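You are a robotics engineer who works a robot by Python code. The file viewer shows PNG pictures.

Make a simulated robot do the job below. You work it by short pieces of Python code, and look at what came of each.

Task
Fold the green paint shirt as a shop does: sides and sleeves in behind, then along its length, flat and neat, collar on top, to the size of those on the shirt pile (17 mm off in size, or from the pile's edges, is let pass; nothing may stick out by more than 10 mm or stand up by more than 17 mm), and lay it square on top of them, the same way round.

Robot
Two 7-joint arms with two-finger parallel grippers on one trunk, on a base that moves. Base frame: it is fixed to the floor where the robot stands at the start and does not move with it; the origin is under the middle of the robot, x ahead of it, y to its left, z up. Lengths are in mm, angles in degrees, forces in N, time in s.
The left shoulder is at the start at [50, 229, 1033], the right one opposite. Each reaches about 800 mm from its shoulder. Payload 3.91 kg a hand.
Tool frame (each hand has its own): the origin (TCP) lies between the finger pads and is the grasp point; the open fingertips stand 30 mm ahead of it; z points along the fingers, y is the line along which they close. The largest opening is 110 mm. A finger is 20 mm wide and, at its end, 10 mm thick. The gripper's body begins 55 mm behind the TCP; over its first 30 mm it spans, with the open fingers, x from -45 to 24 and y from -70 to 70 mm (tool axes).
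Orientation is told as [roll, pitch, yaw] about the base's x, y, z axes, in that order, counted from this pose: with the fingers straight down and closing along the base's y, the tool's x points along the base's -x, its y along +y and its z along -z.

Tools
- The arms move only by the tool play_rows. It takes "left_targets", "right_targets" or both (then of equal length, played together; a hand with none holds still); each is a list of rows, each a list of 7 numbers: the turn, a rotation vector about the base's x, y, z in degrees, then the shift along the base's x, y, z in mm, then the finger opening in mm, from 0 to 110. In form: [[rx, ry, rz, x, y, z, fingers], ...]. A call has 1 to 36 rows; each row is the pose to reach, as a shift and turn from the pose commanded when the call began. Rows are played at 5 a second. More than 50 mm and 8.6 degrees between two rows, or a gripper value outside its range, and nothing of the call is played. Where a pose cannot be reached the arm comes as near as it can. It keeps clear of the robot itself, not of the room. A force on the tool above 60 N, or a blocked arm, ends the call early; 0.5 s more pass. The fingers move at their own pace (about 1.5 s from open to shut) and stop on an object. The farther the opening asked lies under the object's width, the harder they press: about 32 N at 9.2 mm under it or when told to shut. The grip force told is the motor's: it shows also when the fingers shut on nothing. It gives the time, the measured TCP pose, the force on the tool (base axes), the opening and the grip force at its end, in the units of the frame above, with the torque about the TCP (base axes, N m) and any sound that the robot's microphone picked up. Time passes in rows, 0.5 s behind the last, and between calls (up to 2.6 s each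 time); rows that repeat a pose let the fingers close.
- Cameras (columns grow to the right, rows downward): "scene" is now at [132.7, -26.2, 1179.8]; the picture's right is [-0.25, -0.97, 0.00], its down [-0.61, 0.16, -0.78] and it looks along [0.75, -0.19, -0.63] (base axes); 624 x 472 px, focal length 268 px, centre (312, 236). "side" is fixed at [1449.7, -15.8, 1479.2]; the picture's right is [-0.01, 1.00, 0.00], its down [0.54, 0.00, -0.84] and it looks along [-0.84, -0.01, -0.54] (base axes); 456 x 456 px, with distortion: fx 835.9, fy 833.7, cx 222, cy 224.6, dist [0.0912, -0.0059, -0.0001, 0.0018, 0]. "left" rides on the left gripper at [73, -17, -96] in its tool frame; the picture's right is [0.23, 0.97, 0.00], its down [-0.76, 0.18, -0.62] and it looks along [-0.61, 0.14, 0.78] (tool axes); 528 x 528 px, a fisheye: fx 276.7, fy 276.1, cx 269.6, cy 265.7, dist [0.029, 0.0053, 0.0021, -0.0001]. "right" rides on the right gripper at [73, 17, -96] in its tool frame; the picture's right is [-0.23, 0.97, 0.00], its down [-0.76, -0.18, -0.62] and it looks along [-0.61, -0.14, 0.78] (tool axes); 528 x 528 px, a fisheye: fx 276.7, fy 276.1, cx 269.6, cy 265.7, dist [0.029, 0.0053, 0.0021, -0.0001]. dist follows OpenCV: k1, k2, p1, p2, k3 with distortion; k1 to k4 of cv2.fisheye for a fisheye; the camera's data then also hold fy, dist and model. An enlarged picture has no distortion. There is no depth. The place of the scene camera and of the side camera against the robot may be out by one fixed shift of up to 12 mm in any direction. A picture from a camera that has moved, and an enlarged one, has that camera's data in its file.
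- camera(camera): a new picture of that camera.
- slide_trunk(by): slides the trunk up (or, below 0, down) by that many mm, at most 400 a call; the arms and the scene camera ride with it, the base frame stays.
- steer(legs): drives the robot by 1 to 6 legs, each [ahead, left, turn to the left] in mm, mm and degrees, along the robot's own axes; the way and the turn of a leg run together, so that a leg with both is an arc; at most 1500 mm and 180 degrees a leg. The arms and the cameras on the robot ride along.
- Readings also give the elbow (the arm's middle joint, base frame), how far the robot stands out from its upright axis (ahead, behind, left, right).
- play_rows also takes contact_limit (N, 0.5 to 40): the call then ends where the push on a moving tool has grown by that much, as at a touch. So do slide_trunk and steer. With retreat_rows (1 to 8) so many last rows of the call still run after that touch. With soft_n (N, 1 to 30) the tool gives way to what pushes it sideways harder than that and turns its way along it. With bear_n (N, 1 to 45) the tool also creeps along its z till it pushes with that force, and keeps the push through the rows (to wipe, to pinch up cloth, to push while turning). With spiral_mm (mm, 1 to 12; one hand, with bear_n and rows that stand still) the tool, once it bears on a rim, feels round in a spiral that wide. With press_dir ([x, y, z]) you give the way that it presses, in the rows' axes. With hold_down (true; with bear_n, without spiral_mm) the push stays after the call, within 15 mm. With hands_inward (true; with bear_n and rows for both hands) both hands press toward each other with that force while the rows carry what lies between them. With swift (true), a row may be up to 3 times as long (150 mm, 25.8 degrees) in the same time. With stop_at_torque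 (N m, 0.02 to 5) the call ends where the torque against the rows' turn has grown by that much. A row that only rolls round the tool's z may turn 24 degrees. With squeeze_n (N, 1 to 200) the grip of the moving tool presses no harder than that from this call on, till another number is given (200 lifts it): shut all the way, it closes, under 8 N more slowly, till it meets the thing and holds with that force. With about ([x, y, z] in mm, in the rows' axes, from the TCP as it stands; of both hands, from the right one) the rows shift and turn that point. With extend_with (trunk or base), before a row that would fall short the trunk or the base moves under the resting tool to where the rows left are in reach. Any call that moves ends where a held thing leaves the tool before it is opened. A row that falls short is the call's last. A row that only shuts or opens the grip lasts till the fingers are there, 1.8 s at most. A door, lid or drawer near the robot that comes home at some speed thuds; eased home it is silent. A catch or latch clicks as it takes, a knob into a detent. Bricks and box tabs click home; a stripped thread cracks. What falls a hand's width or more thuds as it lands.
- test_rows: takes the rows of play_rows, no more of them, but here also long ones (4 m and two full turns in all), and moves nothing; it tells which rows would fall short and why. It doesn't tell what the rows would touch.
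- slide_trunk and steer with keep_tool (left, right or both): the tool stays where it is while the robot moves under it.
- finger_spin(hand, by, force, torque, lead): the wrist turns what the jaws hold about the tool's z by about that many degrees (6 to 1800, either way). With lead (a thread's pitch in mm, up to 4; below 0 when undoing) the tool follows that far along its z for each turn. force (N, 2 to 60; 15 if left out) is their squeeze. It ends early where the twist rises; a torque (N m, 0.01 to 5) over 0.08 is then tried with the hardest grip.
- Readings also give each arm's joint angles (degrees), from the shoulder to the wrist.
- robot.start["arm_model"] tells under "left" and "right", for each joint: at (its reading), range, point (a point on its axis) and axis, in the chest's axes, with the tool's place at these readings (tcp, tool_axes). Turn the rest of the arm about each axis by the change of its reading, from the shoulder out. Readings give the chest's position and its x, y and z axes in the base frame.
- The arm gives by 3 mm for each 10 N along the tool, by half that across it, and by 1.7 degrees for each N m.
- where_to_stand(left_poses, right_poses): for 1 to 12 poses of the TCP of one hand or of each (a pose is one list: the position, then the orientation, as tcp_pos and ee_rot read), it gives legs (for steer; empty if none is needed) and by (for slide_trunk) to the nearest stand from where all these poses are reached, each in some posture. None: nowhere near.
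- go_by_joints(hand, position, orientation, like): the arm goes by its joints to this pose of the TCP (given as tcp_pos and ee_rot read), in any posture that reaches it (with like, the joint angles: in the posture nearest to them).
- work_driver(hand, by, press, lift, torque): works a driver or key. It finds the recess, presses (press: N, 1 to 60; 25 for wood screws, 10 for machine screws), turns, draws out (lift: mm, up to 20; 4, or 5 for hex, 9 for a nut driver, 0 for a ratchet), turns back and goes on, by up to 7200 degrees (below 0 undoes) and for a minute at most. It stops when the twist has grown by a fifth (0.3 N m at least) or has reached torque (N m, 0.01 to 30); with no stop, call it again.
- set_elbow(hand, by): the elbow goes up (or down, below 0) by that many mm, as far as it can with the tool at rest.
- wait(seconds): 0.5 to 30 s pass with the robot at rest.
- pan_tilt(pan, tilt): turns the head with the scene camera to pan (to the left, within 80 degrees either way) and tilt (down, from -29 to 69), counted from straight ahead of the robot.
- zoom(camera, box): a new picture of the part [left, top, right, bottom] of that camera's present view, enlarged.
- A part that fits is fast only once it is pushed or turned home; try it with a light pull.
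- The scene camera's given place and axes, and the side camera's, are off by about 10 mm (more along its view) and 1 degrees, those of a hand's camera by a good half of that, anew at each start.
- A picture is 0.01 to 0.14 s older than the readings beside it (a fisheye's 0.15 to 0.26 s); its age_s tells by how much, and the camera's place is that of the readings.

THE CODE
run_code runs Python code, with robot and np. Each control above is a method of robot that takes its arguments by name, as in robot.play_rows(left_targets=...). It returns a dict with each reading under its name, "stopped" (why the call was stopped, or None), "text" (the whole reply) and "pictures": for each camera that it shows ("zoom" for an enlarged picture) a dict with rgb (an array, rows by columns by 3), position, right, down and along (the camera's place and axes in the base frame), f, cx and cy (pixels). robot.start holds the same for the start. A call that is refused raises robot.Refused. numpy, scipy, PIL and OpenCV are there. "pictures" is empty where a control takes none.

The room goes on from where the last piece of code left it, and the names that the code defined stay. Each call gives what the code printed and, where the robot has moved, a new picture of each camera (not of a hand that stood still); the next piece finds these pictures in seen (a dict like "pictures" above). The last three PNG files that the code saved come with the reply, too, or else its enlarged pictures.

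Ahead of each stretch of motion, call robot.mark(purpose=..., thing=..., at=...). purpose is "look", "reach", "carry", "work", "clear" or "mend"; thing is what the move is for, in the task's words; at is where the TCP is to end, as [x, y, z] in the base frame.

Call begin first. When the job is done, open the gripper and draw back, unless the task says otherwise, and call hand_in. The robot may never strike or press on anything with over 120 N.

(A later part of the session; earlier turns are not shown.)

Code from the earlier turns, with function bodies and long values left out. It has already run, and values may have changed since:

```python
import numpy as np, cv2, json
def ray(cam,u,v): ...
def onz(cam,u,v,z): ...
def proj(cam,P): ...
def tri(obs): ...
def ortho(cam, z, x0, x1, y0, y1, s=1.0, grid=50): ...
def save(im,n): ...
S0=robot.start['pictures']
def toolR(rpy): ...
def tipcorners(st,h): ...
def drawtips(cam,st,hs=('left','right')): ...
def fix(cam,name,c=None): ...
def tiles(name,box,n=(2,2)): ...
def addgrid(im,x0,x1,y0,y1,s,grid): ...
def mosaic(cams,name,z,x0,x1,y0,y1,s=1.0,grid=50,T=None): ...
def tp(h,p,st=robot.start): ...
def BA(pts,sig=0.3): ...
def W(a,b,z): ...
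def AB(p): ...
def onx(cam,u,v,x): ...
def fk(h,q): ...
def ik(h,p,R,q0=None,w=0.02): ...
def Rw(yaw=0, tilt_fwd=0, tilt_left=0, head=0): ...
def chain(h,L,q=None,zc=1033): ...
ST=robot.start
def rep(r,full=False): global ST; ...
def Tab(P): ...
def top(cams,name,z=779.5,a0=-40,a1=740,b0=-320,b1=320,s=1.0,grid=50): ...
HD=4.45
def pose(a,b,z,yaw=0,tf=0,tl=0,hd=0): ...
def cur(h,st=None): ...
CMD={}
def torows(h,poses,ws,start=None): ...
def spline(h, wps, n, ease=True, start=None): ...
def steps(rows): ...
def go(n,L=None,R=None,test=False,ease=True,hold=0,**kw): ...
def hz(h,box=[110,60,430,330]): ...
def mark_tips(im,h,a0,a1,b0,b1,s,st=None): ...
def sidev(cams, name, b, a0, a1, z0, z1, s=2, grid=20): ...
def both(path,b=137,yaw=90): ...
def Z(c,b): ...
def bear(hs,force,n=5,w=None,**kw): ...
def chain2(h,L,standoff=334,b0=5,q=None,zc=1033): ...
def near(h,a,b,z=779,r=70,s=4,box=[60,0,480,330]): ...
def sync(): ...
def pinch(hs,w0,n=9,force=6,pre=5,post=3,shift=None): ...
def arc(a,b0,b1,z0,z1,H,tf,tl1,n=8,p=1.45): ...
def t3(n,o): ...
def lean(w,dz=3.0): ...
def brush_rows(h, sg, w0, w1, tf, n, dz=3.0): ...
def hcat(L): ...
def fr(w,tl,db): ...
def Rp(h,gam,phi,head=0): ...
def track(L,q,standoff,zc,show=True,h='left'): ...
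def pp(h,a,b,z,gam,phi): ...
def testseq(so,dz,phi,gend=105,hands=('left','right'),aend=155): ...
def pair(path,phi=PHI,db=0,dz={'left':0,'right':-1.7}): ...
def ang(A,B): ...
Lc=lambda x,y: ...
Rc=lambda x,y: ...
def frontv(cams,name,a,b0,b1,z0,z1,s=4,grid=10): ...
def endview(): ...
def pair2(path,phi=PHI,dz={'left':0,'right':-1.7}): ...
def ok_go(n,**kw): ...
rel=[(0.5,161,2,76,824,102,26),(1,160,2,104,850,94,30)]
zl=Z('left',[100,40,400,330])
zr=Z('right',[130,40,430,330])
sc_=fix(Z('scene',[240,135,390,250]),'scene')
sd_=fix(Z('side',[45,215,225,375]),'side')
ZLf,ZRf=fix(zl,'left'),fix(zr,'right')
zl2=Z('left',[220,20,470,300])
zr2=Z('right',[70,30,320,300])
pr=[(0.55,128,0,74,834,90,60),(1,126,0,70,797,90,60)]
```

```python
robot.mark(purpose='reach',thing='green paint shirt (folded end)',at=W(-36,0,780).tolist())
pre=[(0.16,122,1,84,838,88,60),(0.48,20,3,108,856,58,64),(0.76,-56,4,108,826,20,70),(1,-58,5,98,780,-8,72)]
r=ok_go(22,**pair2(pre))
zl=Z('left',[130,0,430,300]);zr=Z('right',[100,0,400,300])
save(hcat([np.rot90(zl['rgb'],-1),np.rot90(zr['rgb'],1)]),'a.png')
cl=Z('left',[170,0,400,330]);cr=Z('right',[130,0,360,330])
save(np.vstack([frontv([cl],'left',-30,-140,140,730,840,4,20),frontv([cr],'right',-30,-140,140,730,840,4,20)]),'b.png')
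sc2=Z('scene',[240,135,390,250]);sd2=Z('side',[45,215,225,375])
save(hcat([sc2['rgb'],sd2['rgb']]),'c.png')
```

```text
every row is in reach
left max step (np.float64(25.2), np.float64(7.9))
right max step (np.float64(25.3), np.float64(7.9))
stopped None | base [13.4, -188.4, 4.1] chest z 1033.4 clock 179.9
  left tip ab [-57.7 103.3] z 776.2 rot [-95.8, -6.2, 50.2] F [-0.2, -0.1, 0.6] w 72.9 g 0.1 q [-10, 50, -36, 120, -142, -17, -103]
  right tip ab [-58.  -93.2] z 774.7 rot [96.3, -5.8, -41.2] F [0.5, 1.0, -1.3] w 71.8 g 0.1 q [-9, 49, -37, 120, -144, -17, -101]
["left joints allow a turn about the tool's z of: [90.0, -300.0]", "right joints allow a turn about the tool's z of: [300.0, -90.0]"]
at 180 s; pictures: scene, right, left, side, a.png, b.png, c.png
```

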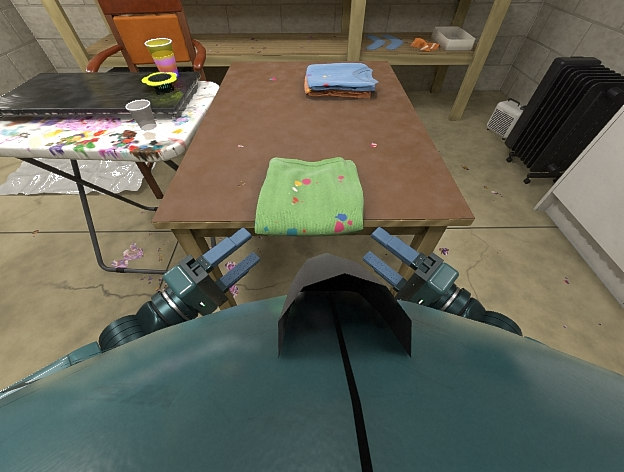

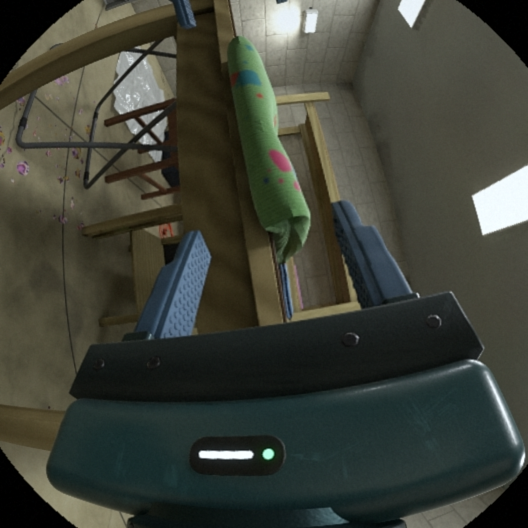

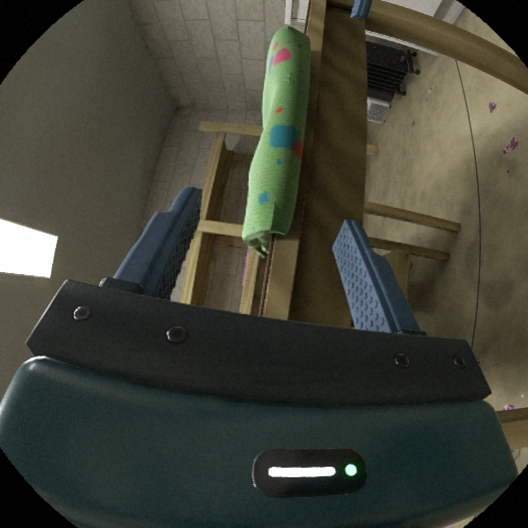

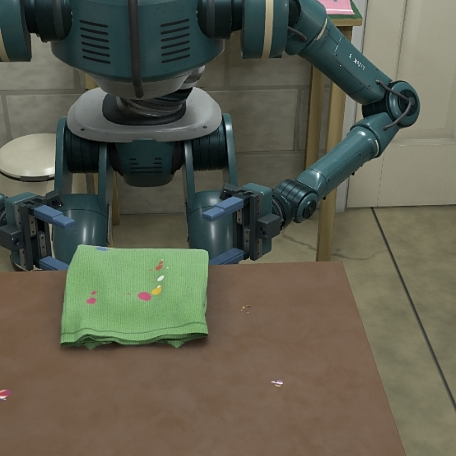

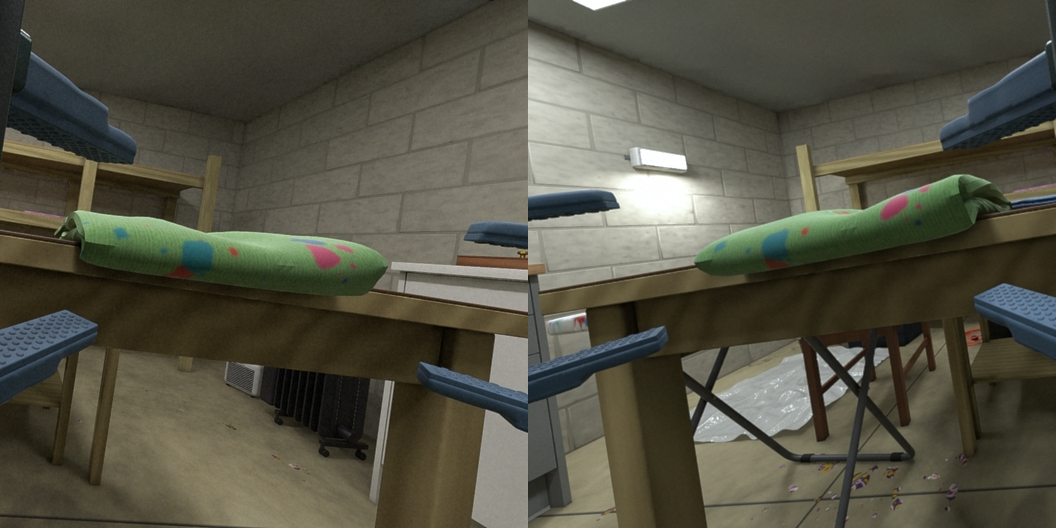

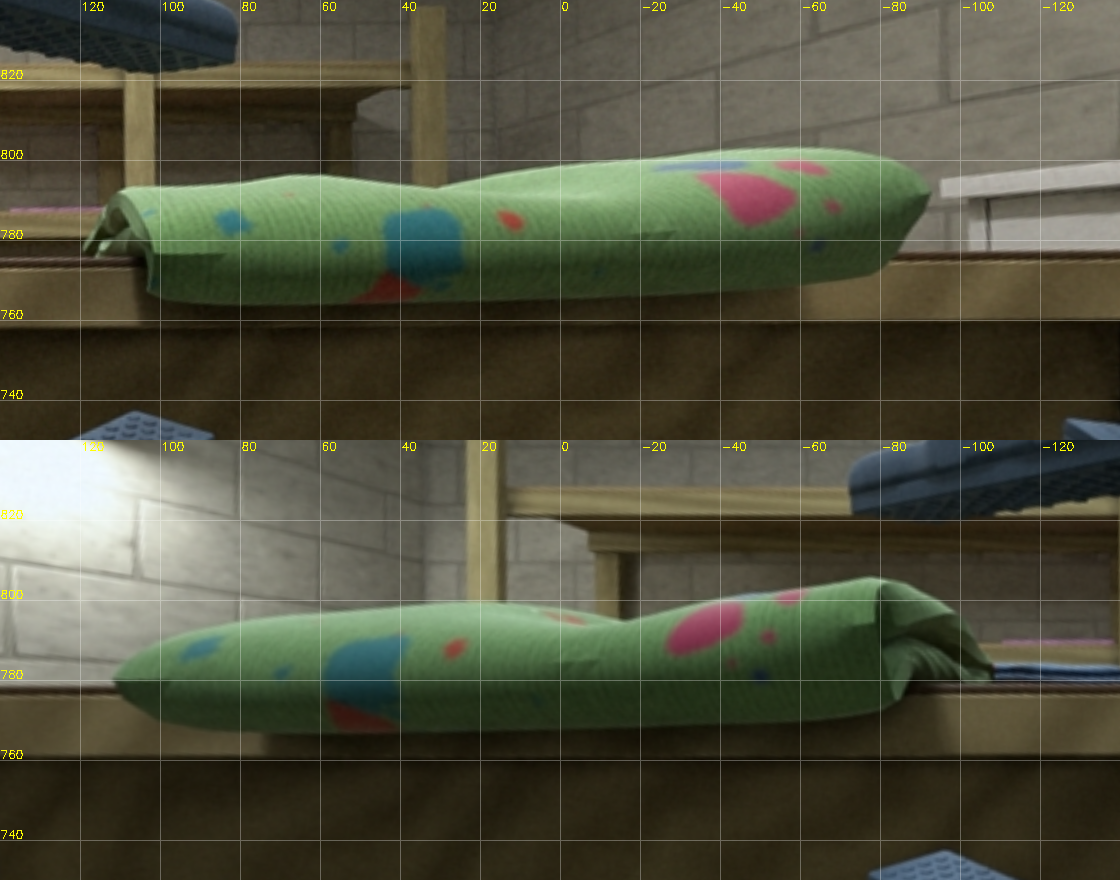

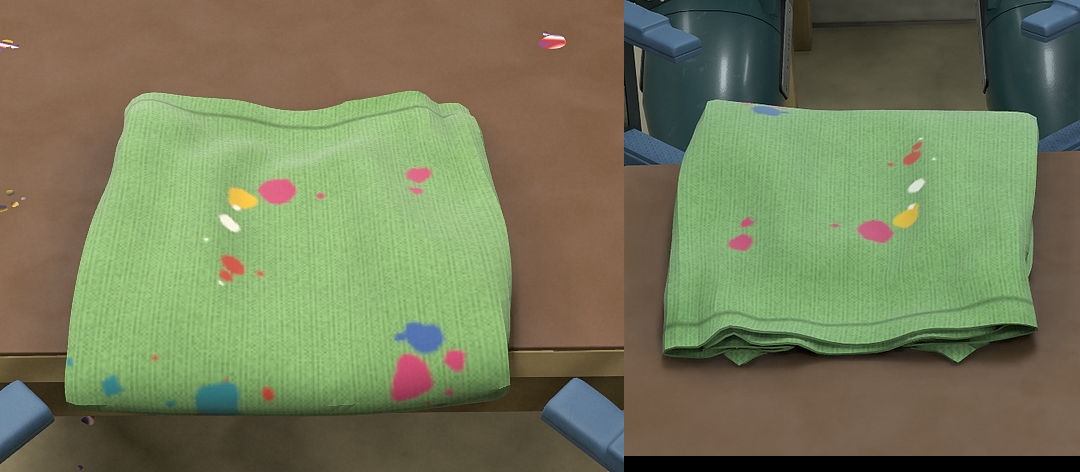

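```python
ap=[(1,-15.5,9,52,782,-5,72)]
CMD.clear()
# the commanded height sits about 4 mm under the last target; the rows below are relative to the measured pose
r=ok_go(6,**pair2(ap),contact_limit=5)
save(endview(),'a.png')
```

```text
every row is in reach
left max step (np.float64(12.5), np.float64(0.7))
right max step (np.float64(13.8), np.float64(0.7))
stopped None | base [13.4, -188.4, 4.1] chest z 1033.2 clock 183.0
  left tip ab [-16.1  61.1] z 782.1 rot [-93.8, -3.4, 49.3] F [-0.3, 0.0, 0.2] w 72.9 g 0.0 q [0, 41, -38, 117, -140, -5, -103]
  right tip ab [-15.6 -43.5] z 780.2 rot [93.4, -3.5, -40.5] F [0.3, 0.7, -1.4] w 71.8 g 0.1 q [0, 38, -39, 117, -140, -3, -104]
["left joints allow a turn about the tool's z of: [90.0, -310.0]", "right joints allow a turn about the tool's z of: [310.0, -90.0]"]
at 183 s; pictures: scene, right, left, side, a.png
```

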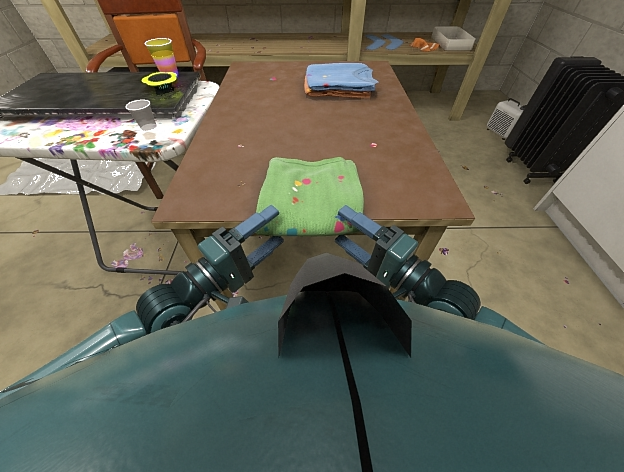

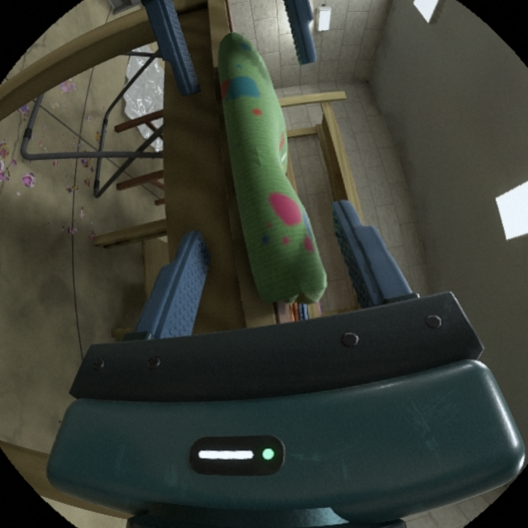

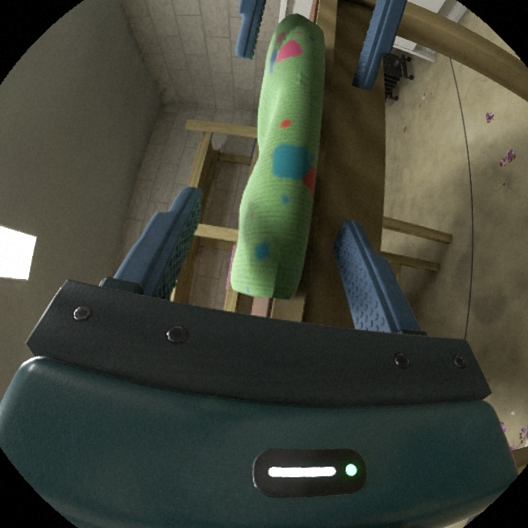

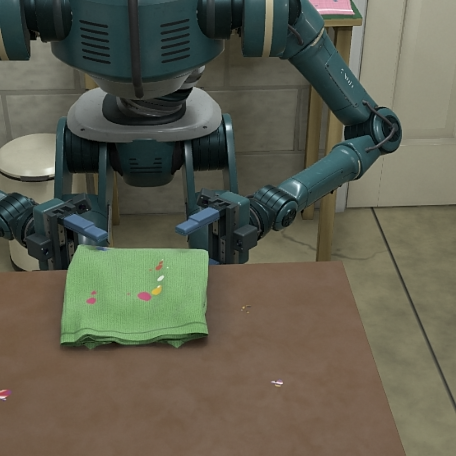

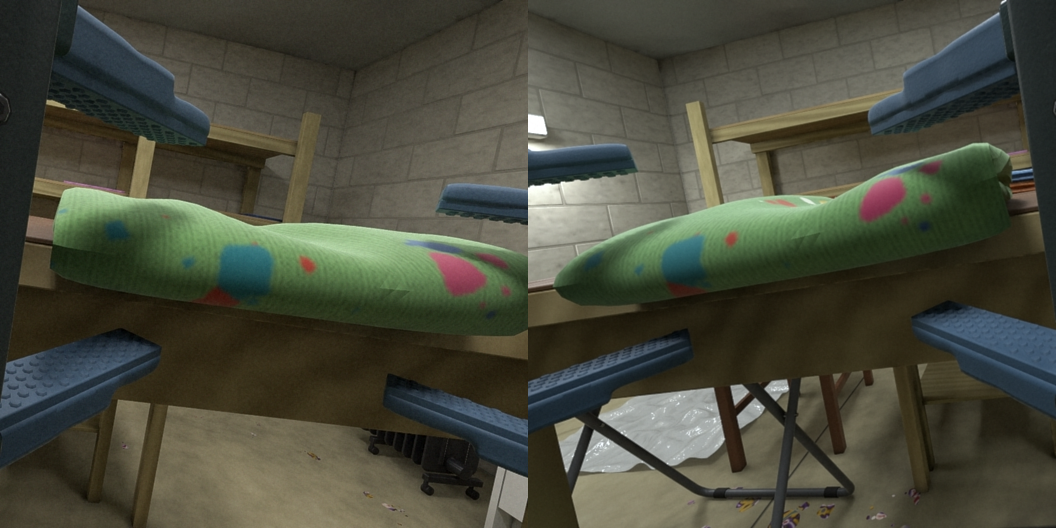

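```python
cl_=[(0.5,-15.5,9,52,782,-4,36),(1,-14.5,9,52,783,0,0)]
r=go(13,**pair2(cl_),ease=False,hold=3,squeeze_n=12)
save(endview(),'a.png')
sc2=Z('scene',[240,135,390,250]);sd2=Z('side',[45,215,225,375])
save(hcat([sc2['rgb'],sd2['rgb']]),'b.png')
save(hcat([top([sc2],'scene',788,-70,210,-130,130,3,20),top([sd2],'side',780,-70,210,-130,130,3,20)]),'c.png')
```

```text
left max step (np.float64(0.5), np.float64(0.6))
right max step (np.float64(0.5), np.float64(0.6))
stopped None | base [13.4, -188.4, 4.1] chest z 1033.3 clock 186.7
  left tip ab [-15.   60.8] z 783.2 rot [-90.1, 0.3, 49.1] F [-0.4, -0.2, 0.2] w 19.5 g 0.6 q [-2, 40, -35, 120, -138, 2, -101]
  right tip ab [-14.1 -43. ] z 781.2 rot [89.7, 0.2, -40.4] F [0.4, 1.1, -1.2] w 18.3 g 0.7 q [-1, 37, -35, 119, -139, 5, -102]
["left joints allow a turn about the tool's z of: [90.0, -280.0]", "right joints allow a turn about the tool's z of: [220.0, -90.0]"]
at 187 s; pictures: scene, right, left, side, a.png, b.png, c.png
```

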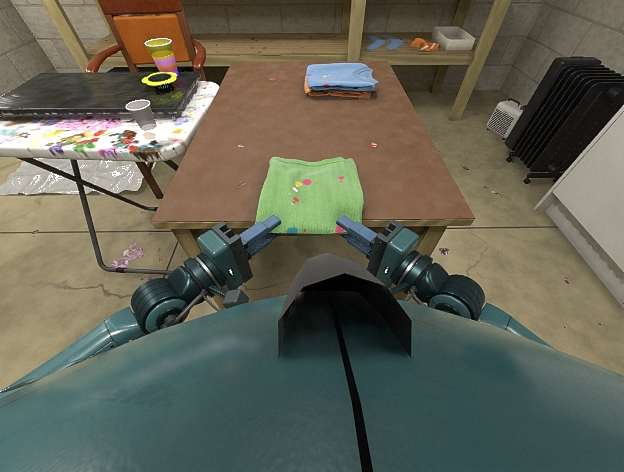

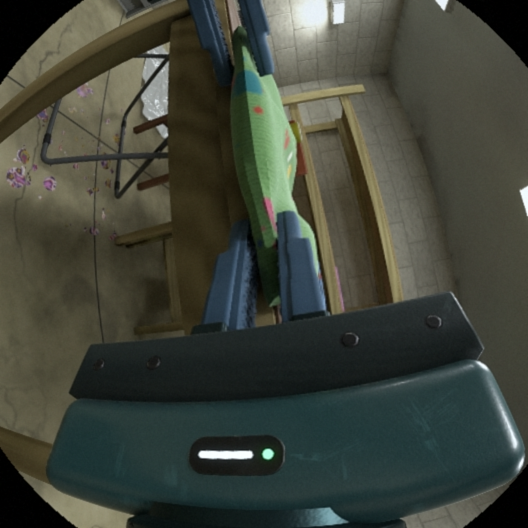

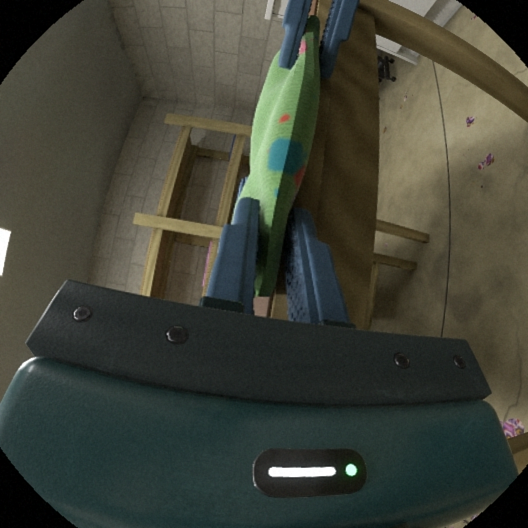

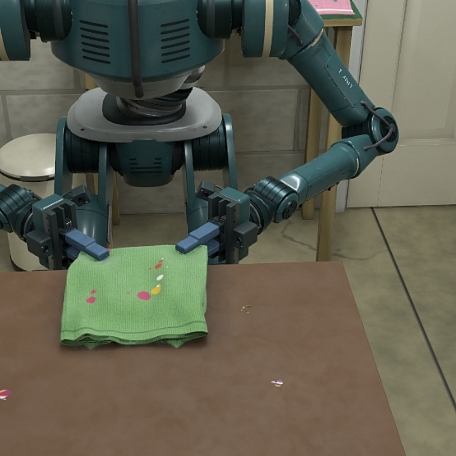

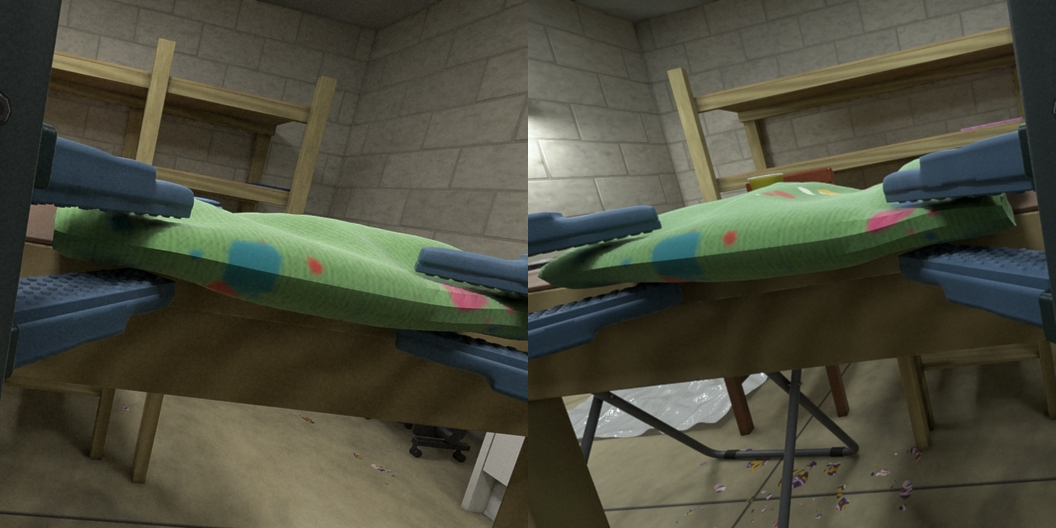

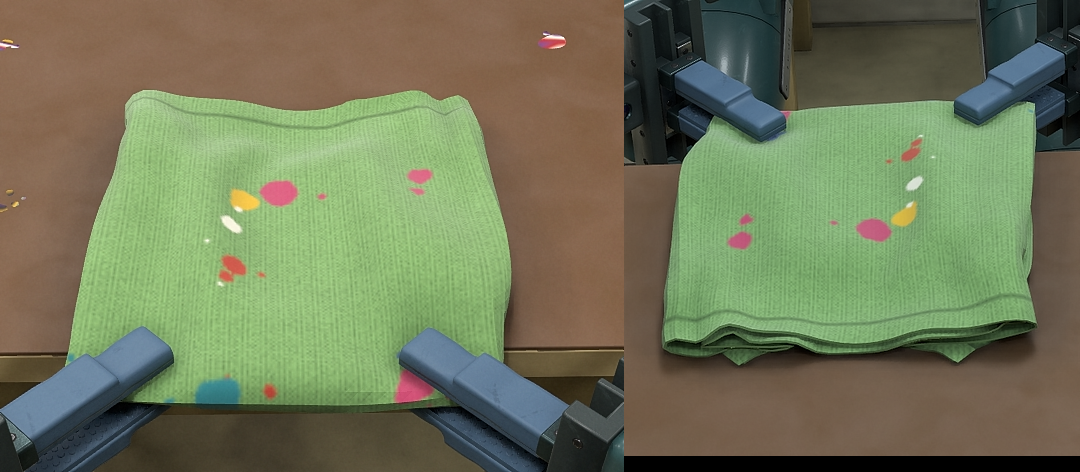

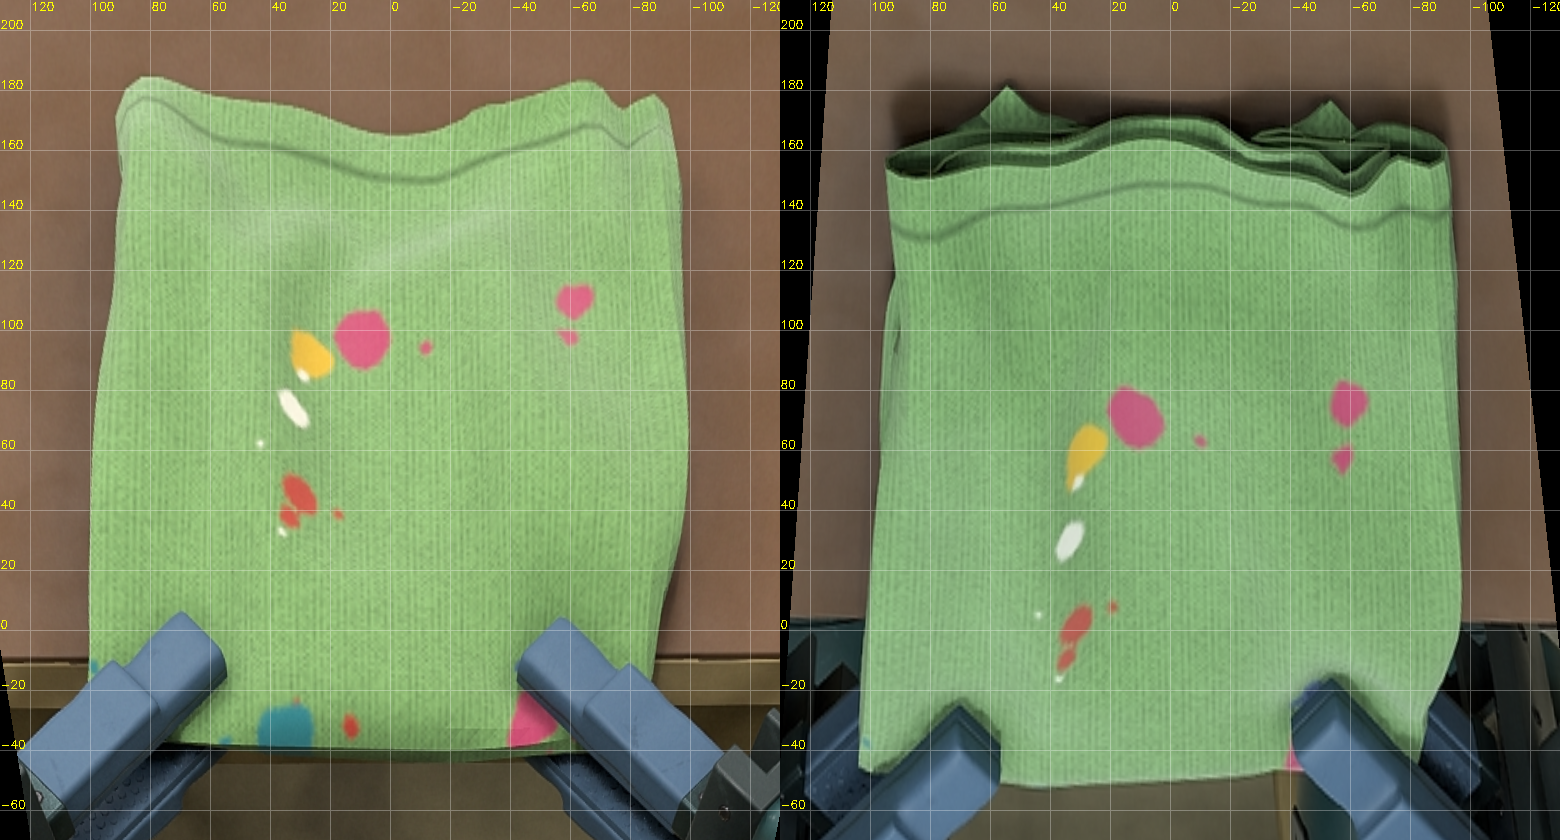

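```python
rows=[[0,0,0,0,0,0,0]]*6
r=robot.play_rows(left_targets=rows,right_targets=rows,squeeze_n=18);rep(r)
save(endview(),'a.png')
```

```text
stopped None | base [13.4, -188.4, 4.1] chest z 1033.3 clock 188.7
  left tip ab [-14.6  60.6] z 783.5 rot [-90.2, 0.3, 49.6] F [-0.4, -0.3, 0.6] w 7.8 g 17.2 q [-2, 39, -34, 120, -138, 3, -102]
  right tip ab [-14.4 -42.9] z 782.0 rot [89.6, -0.2, -40.4] F [0.1, 0.9, 1.2] w 8.2 g 18.0 q [-1, 36, -35, 119, -139, 5, -103]
at 189 s; pictures: scene, right, left, side, a.png
```

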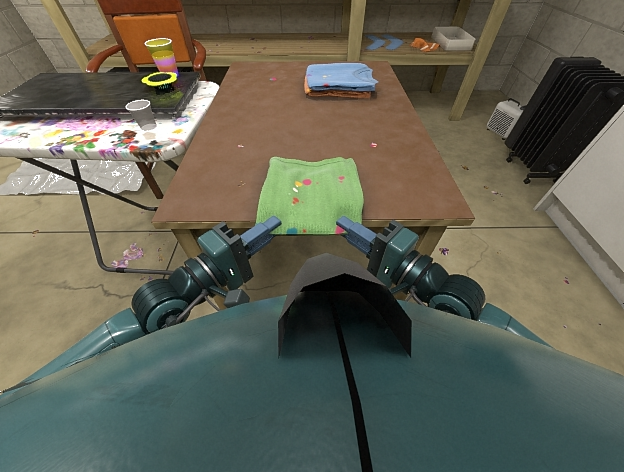

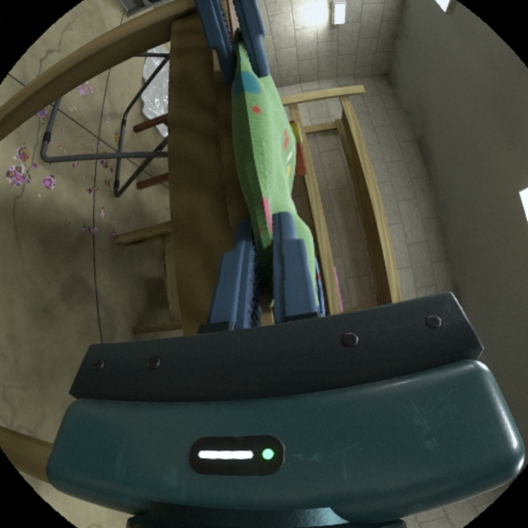

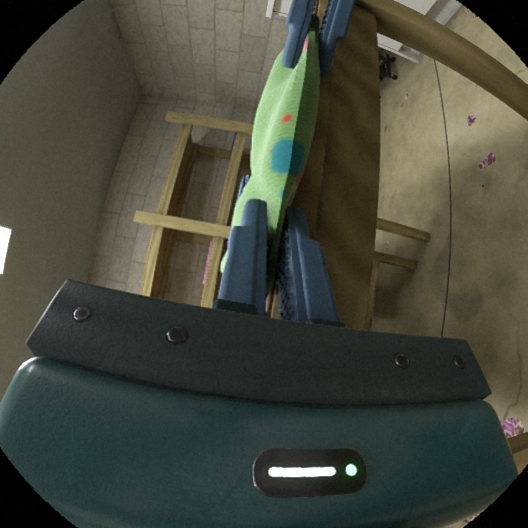

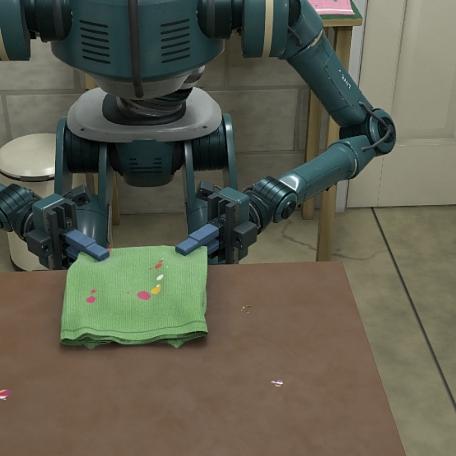

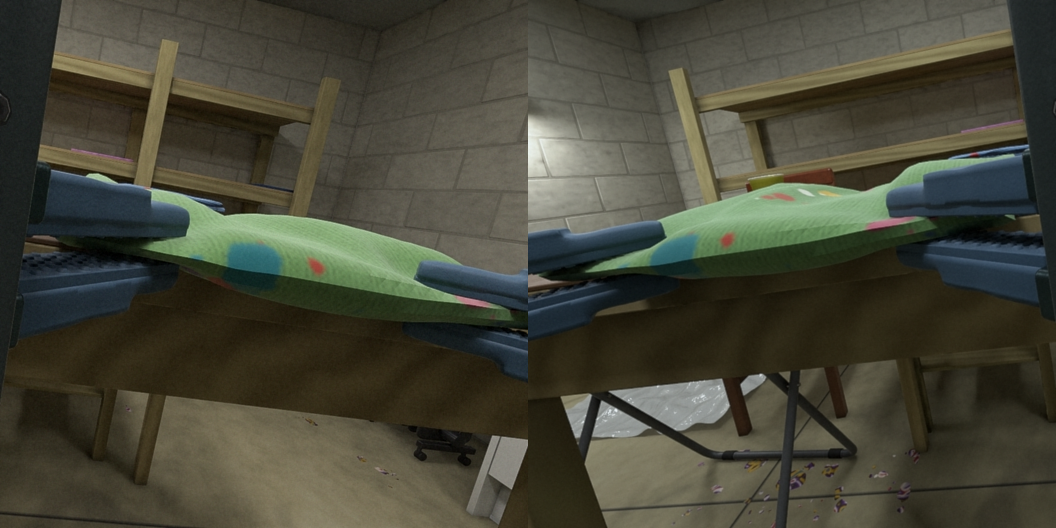

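```python
robot.mark(purpose='carry',thing='green paint shirt',at=W(600,-15,850).tolist())
lift=[(0.16,-8,9,52,830,22,0),(0.36,25,9,52,895,52,0),(0.56,60,9,52,960,76,0),(0.68,62,9,52,1000,86,0),(0.84,0,7,52,1038,90,0),(1,-75,5,52,1046,90,0)]
r=ok_go(28,**pair2(lift))
save(Z('side',[20,40,260,280])['rgb'],'a.png')
save(Z('scene',[200,40,430,270])['rgb'],'b.png')
save(hcat([Z('left',[150,20,400,330])['rgb'],Z('right',[130,20,380,330])['rgb']]),'c.png')
```

```text
every row is in reach
left max step (np.float64(21.3), np.float64(6.4))
right max step (np.float64(21.3), np.float64(6.4))
stopped None | base [13.4, -188.4, 4.1] chest z 1034.2 clock 194.7
  left tip ab [-75.4  56.8] z 1045.7 rot [0.1, 45.0, 94.8] F [-0.2, -0.1, 0.2] w 7.4 g 15.9 q [72, 32, -30, 114, -75, 97, -8]
  right tip ab [-75.1 -47.1] z 1044.7 rot [-0.1, 45.2, -85.4] F [0.0, 0.5, -0.2] w 7.8 g 16.7 q [72, 32, -31, 114, -75, 96, -9]
["left joints allow a turn about the tool's z of: [160.0, -190.0]", "right joints allow a turn about the tool's z of: [190.0, -160.0]"]
at 195 s; pictures: scene, right, left, side, a.png, b.png, c.png
```

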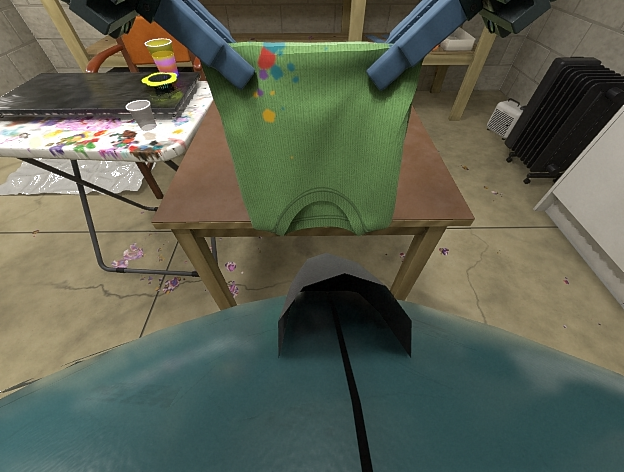

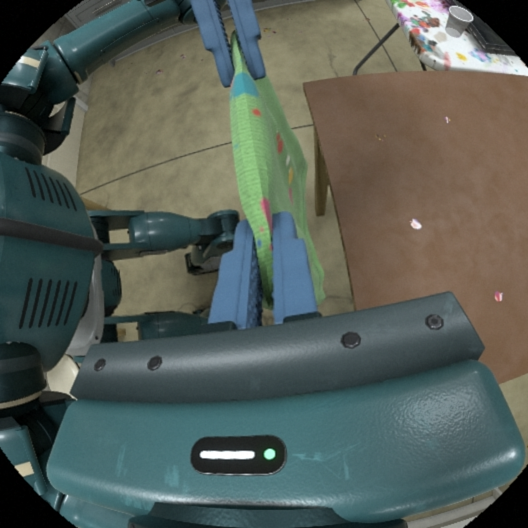

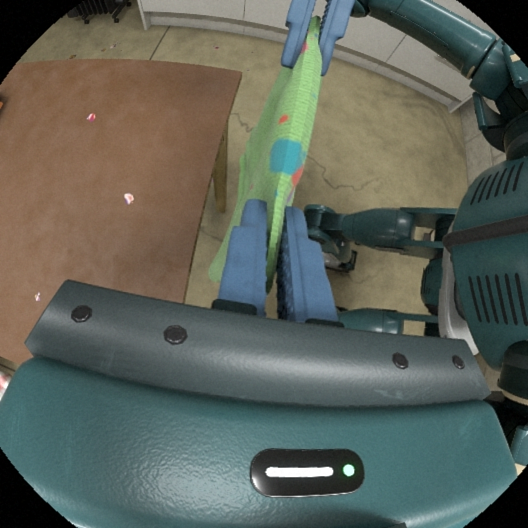

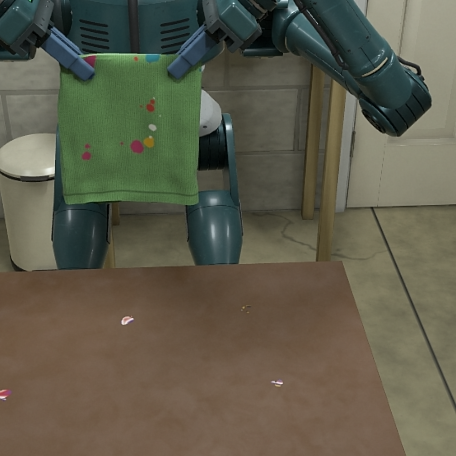

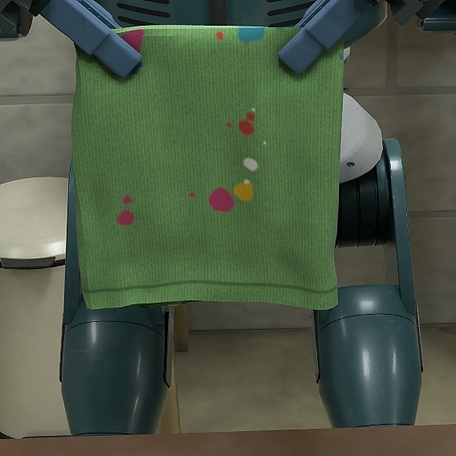

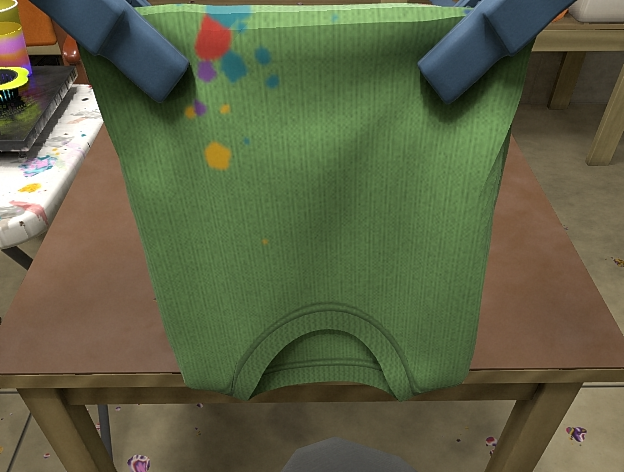

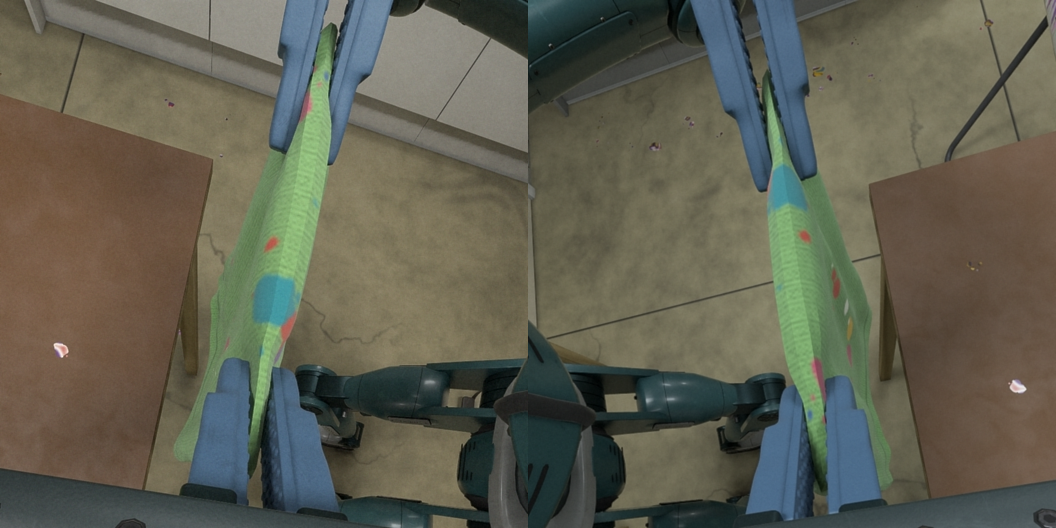

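```python
print(ST['text'])
ims={c:robot.camera(camera=c)['pictures'][c] for c in ['scene','side','left','right']}
save(hcat([ims['scene']['rgb'],ims['side']['rgb']]),'a.png')
save(hcat([ims['left']['rgb'],ims['right']['rgb']]),'b.png')
z=Z('side',[120,80,340,300]); save(z['rgb'],'c.png')
```

```text
clock: 194.7
left_tcp_pos: [385.7, -85.1, 1066.9]
left_ee_rot: [0.1, 45.0, 94.8]
left_wrist_force: [-0.2, -0.1, 0.2]
left_torque: [-0.01, -0.06, 0.01]
left_gripper_width: 7.4
left_finger_force: 15.9
left_joint angles: [71.5, 32.1, -30.0, 114.2, -75.1, 97.3, -8.4]
left_elbow: [298.0, 217.9, 965.0]
right_tcp_pos: [397.5, -231.0, 1065.8]
right_ee_rot: [-0.1, 45.2, -85.4]
right_wrist_force: [0.0, 0.5, -0.2]
right_torque: [-0.05, -0.05, -0.01]
right_gripper_width: 7.8
right_finger_force: 16.7
right_joint angles: [71.7, 31.6, -31.0, 113.6, -75.1, 96.5, -9.3]
right_elbow: [355.1, -547.1, 966.1]
left joints allow a turn about the tool's z of: [160.0, -190.0]
right joints allow a turn about the tool's z of: [190.0, -160.0]
trunk travel left (down, up): [-254.0, 249.0]
robot x, y, heading: [13.4, -188.4, 4.1]
stands out: [430.0, 300.0, 460.0, 450.0]
chest position: [17.1, -188.4, 1034.2]
chest axes: [[0.9973, 0.073, -0.0001], [-0.073, 0.9973, 0.0], [0.0001, 0.0, 1.0]]
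head pan, tilt: [0.0, 50.0]
at 197 s; pictures: a.png, b.png, c.png
```

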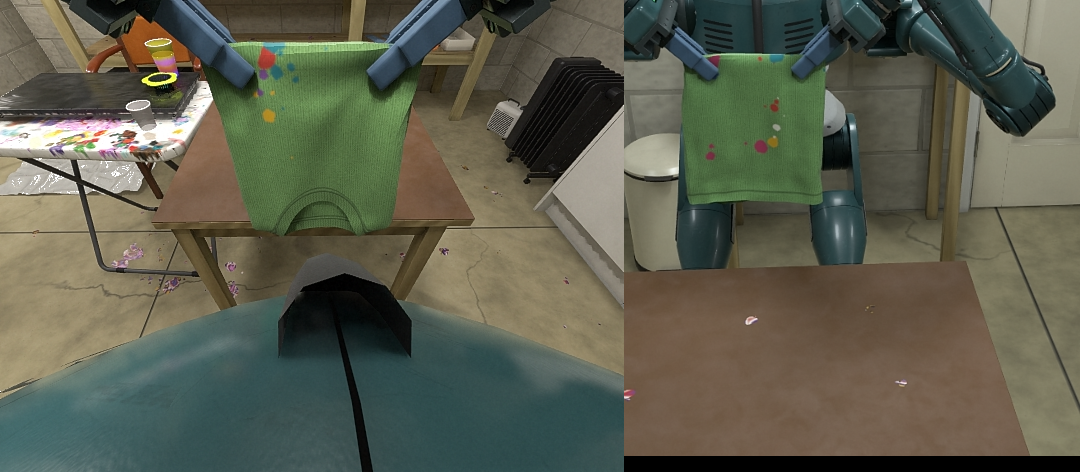

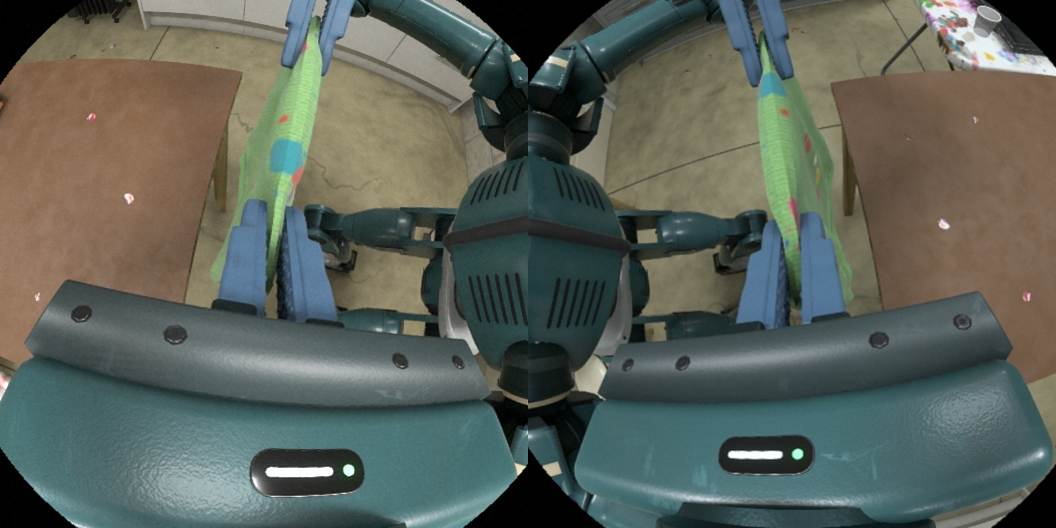

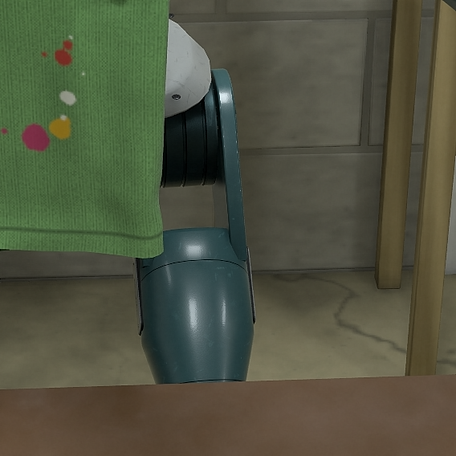

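```python
sc=ims['scene']
t=top([sc],'scene',0,-900,1800,-1800,600,0.3,200)
t2=top([ims['left']],'left',0,-900,1800,-1800,600,0.3,200)
save(hcat([t,t2]),'a.png')
print(t.shape)
print(robot.start.keys())
for k in ['scene','side']:
    pass
save(hcat([S0['scene']['rgb'],S0['side']['rgb']]),'b.png')
```

```text
(810, 720, 3)
dict_keys(['stopped', 'text', 'clock', 'left_tcp_pos', 'left_ee_rot', 'left_wrist_force', 'left_torque', 'left_gripper_width', 'left_finger_force', 'left_joint angles', 'left_elbow', 'right_tcp_pos', 'right_ee_rot', 'right_wrist_force', 'right_torque', 'right_gripper_width', 'right_finger_force', 'right_joint angles', 'right_elbow', 'trunk travel left (down, up)', 'robot x, y, heading', 'stands out', 'chest position', 'chest axes', 'head pan, tilt', 'pictures', 'arm_model'])
at 197 s; pictures: a.png, b.png
```

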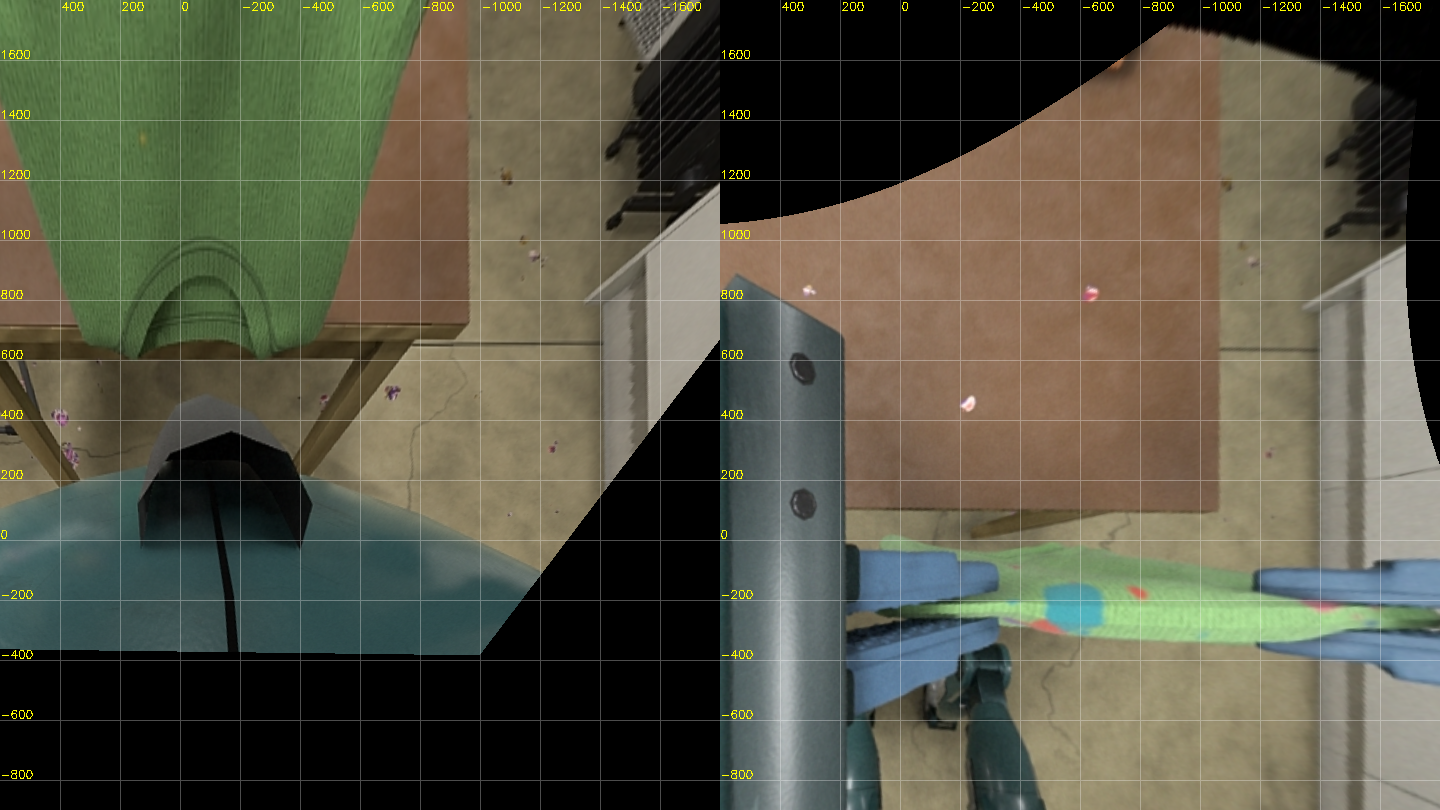

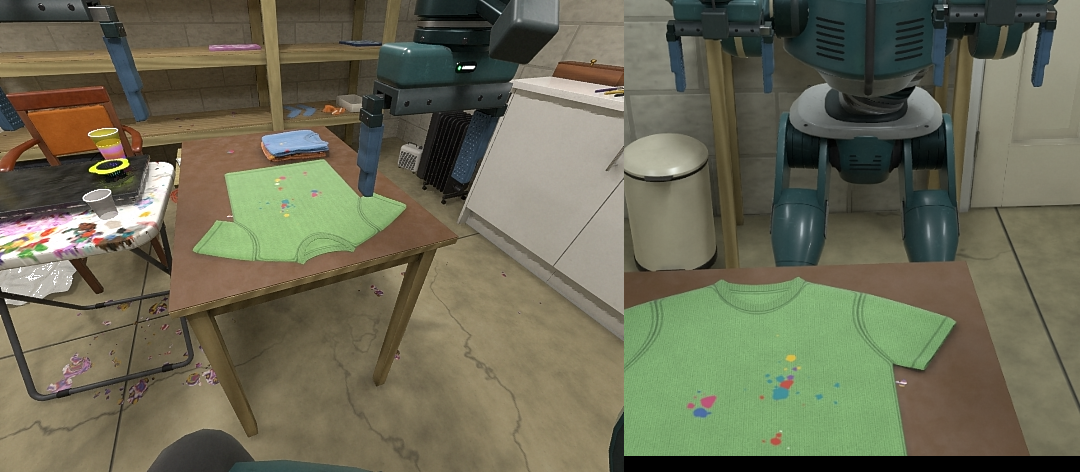

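```python
def leg(p0,p1):
    th=np.radians(p1[2]-p0[2]);d=np.array(p1[:2],float)-np.array(p0[:2],float)
    c,s=np.cos(np.radians(p0[2])+th/2),np.sin(np.radians(p0[2])+th/2)
    l=np.array([c*d[0]+s*d[1],-s*d[0]+c*d[1]])/np.sinc(th/2/np.pi)
    return [float(l[0]),float(l[1]),float(np.degrees(th))]
def sim(p0,l,n=60):
    out=[]
    for u in np.linspace(0,1,n):
        th=np.radians(l[2])*u;h=np.radians(p0[2])+th/2;k=u*np.sinc(th/2/np.pi)
        out.append([p0[0]+k*(np.cos(h)*l[0]-np.sin(h)*l[1]),p0[1]+k*(np.sin(h)*l[0]+np.cos(h)*l[1]),p0[2]+l[2]*u])
    return np.array(out)
fp=np.array([[x,y] for x in np.linspace(-300,220,27) for y in(-230,230)]+[[x,y] for x in(-300,220) for y in np.linspace(-230,230,24)])
el=np.array([[330,460],[330,-460],[230,460],[230,-460],[-300,230],[-300,-230],[430,0]])
def clear(path):
    m1=1e9;m2=1e9
    for a,b,h in path:
        c,s=np.cos(np.radians(h)),np.sin(np.radians(h));Rm=np.array([[c,-s],[s,c]])
        P=fp@Rm.T+[a,b];d=np.hypot(np.maximum(0,np.maximum(-2-P[:,0],P[:,0]-815)),np.maximum(0,np.maximum(-298-P[:,1],P[:,1]-294)))
        m1=min(m1,d.min());E=el@Rm.T+[a,b];m2=min(m2,(E[:,1]+1310).min())
    return round(m1),round(m2)
p0=[*AB(np.array([13.4,-188.4,0])),4.1-HD];print(p0)
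for mid in [(-200,-680,35),(-150,-700,45),(-100,-700,50),(-150,-660,45),(-250,-600,40),(-50,-700,60),(0,-690,65)]:
  for end in [(600,-620,90),(600,-575,90)]:
    l1=leg(p0,mid);l2=leg(mid,end)
    print(mid,end,np.round(l1),np.round(l2),clear(sim(p0,l1)),clear(sim(mid,l2)))
```

```text
[np.float64(-454.6688851653245), np.float64(3.8890696215127876), -0.35000000000000053]
(-200, -680, 35) (600, -620, 90) [  40. -740.   35.] [ 439. -709.   55.] (150, 270) (102, 183)
(-200, -680, 35) (600, -575, 90) [  40. -740.   35.] [ 481. -687.   55.] (150, 270) (57, 199)
(-150, -700, 45) (600, -620, 90) [  15. -787.   45.] [ 370. -680.   45.] (148, 235) (102, 195)
(-150, -700, 45) (600, -575, 90) [  15. -787.   45.] [ 413. -662.   45.] (148, 235) (57, 208)
(-100, -700, 50) (600, -620, 90) [  27. -814.   50.] [ 321. -643.   40.] (130, 232) (102, 209)
(-100, -700, 50) (600, -575, 90) [  27. -814.   50.] [ 364. -628.   40.] (130, 232) (57, 219)
(-150, -660, 45) (600, -620, 90) [  30. -749.   45.] [ 332. -695.   45.] (130, 275) (102, 222)
(-150, -660, 45) (600, -575, 90) [  30. -749.   45.] [ 375. -678.   45.] (130, 275) (57, 237)
(-250, -600, 40) (600, -620, 90) [ -13. -651.   40.] [ 352. -804.   50.] (157, 341) (91, 235)
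(-250, -600, 40) (600, -575, 90) [ -13. -651.   40.] [ 394. -784.   50.] (157, 341) (57, 255)
(-50, -700, 60) (600, -620, 90) [   1. -851.   60.] [ 248. -614.   30.] (124, 235) (102, 230)
(-50, -700, 60) (600, -575, 90) [   1. -851.   60.] [ 292. -602.   30.] (124, 235) (57, 235)
(0, -690, 65) (600, -620, 90) [  14. -876.   65.] [ 200. -575.   25.] (106, 251) (102, 250)
(0, -690, 65) (600, -575, 90) [  14. -876.   65.] [ 244. -565.   25.] (106, 251) (57, 251)
at 197 s; pictures: none, as the robot has not moved
```

```python
def tst(path,n=30):
    kw=pair2(path);args={}
    for h,k in(('left','L'),('right','R')):
        ps,ws=spline(h,kw[k],n,False);args[h+'_targets']=torows(h,ps,ws)
    return robot.test_rows(**args)['text']
CMD.clear()
for D in (520,545,570):
    for g in (120,135,150):
        a=-455+D
        t=tst([(0.3,a-200,4,52,1010,90,0),(1,a,4,52,835,g,0)])
        print(D,g,t[:330].replace('\n',' | '))
```

```text
520 120 every row is in reach
520 135 every row is in reach
520 150 right hand would fall short: row 30 (row 30: joint 6 at its end (1 is at the shoulder); short by 6.0 mm and 1.0 degrees; the last pose is in reach with the trunk moved by -50.0 mm; with extend_with the robot looks for a place from which the rows are in reach)
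545 120 every row is in reach
545 135 every row is in reach
545 150 left hand would fall short: row 30 (row 30: joint 6 at its end (1 is at the shoulder); short by 23.0 mm and 3.0 degrees; no clear posture reaches the last pose from here; it does with the base 100.0 mm ahead and 0.0 to the left; it does with the tool turned by [20.0, -20.0, 11.0] degrees about the base axes; with extend_with the
570 120 every row is in reach
570 135 left hand would fall short: row 30 (row 30: the arm is stretched; short by 19.0 mm and 2.0 degrees; no clear posture reaches the last pose from here; it does with the base 100.0 mm ahead and 0.0 to the left; it does with the tool turned by [17.0, -20.0, 15.0] degrees about the base axes; with extend_with the robot looks for a pl
570 150 left hand would fall short: row 28, 29, 30 (row 28: joint 6 at its end (1 is at the shoulder); short by 4.0 mm and 1.0 degrees; no clear posture reaches the last pose from here; it does with the base 100.0 mm ahead and 0.0 to the left; it does with the tool turned by [4.0, -15.0, 26.0] degrees about the base axes; with extend_wi
at 197 s; pictures: scene, side
```

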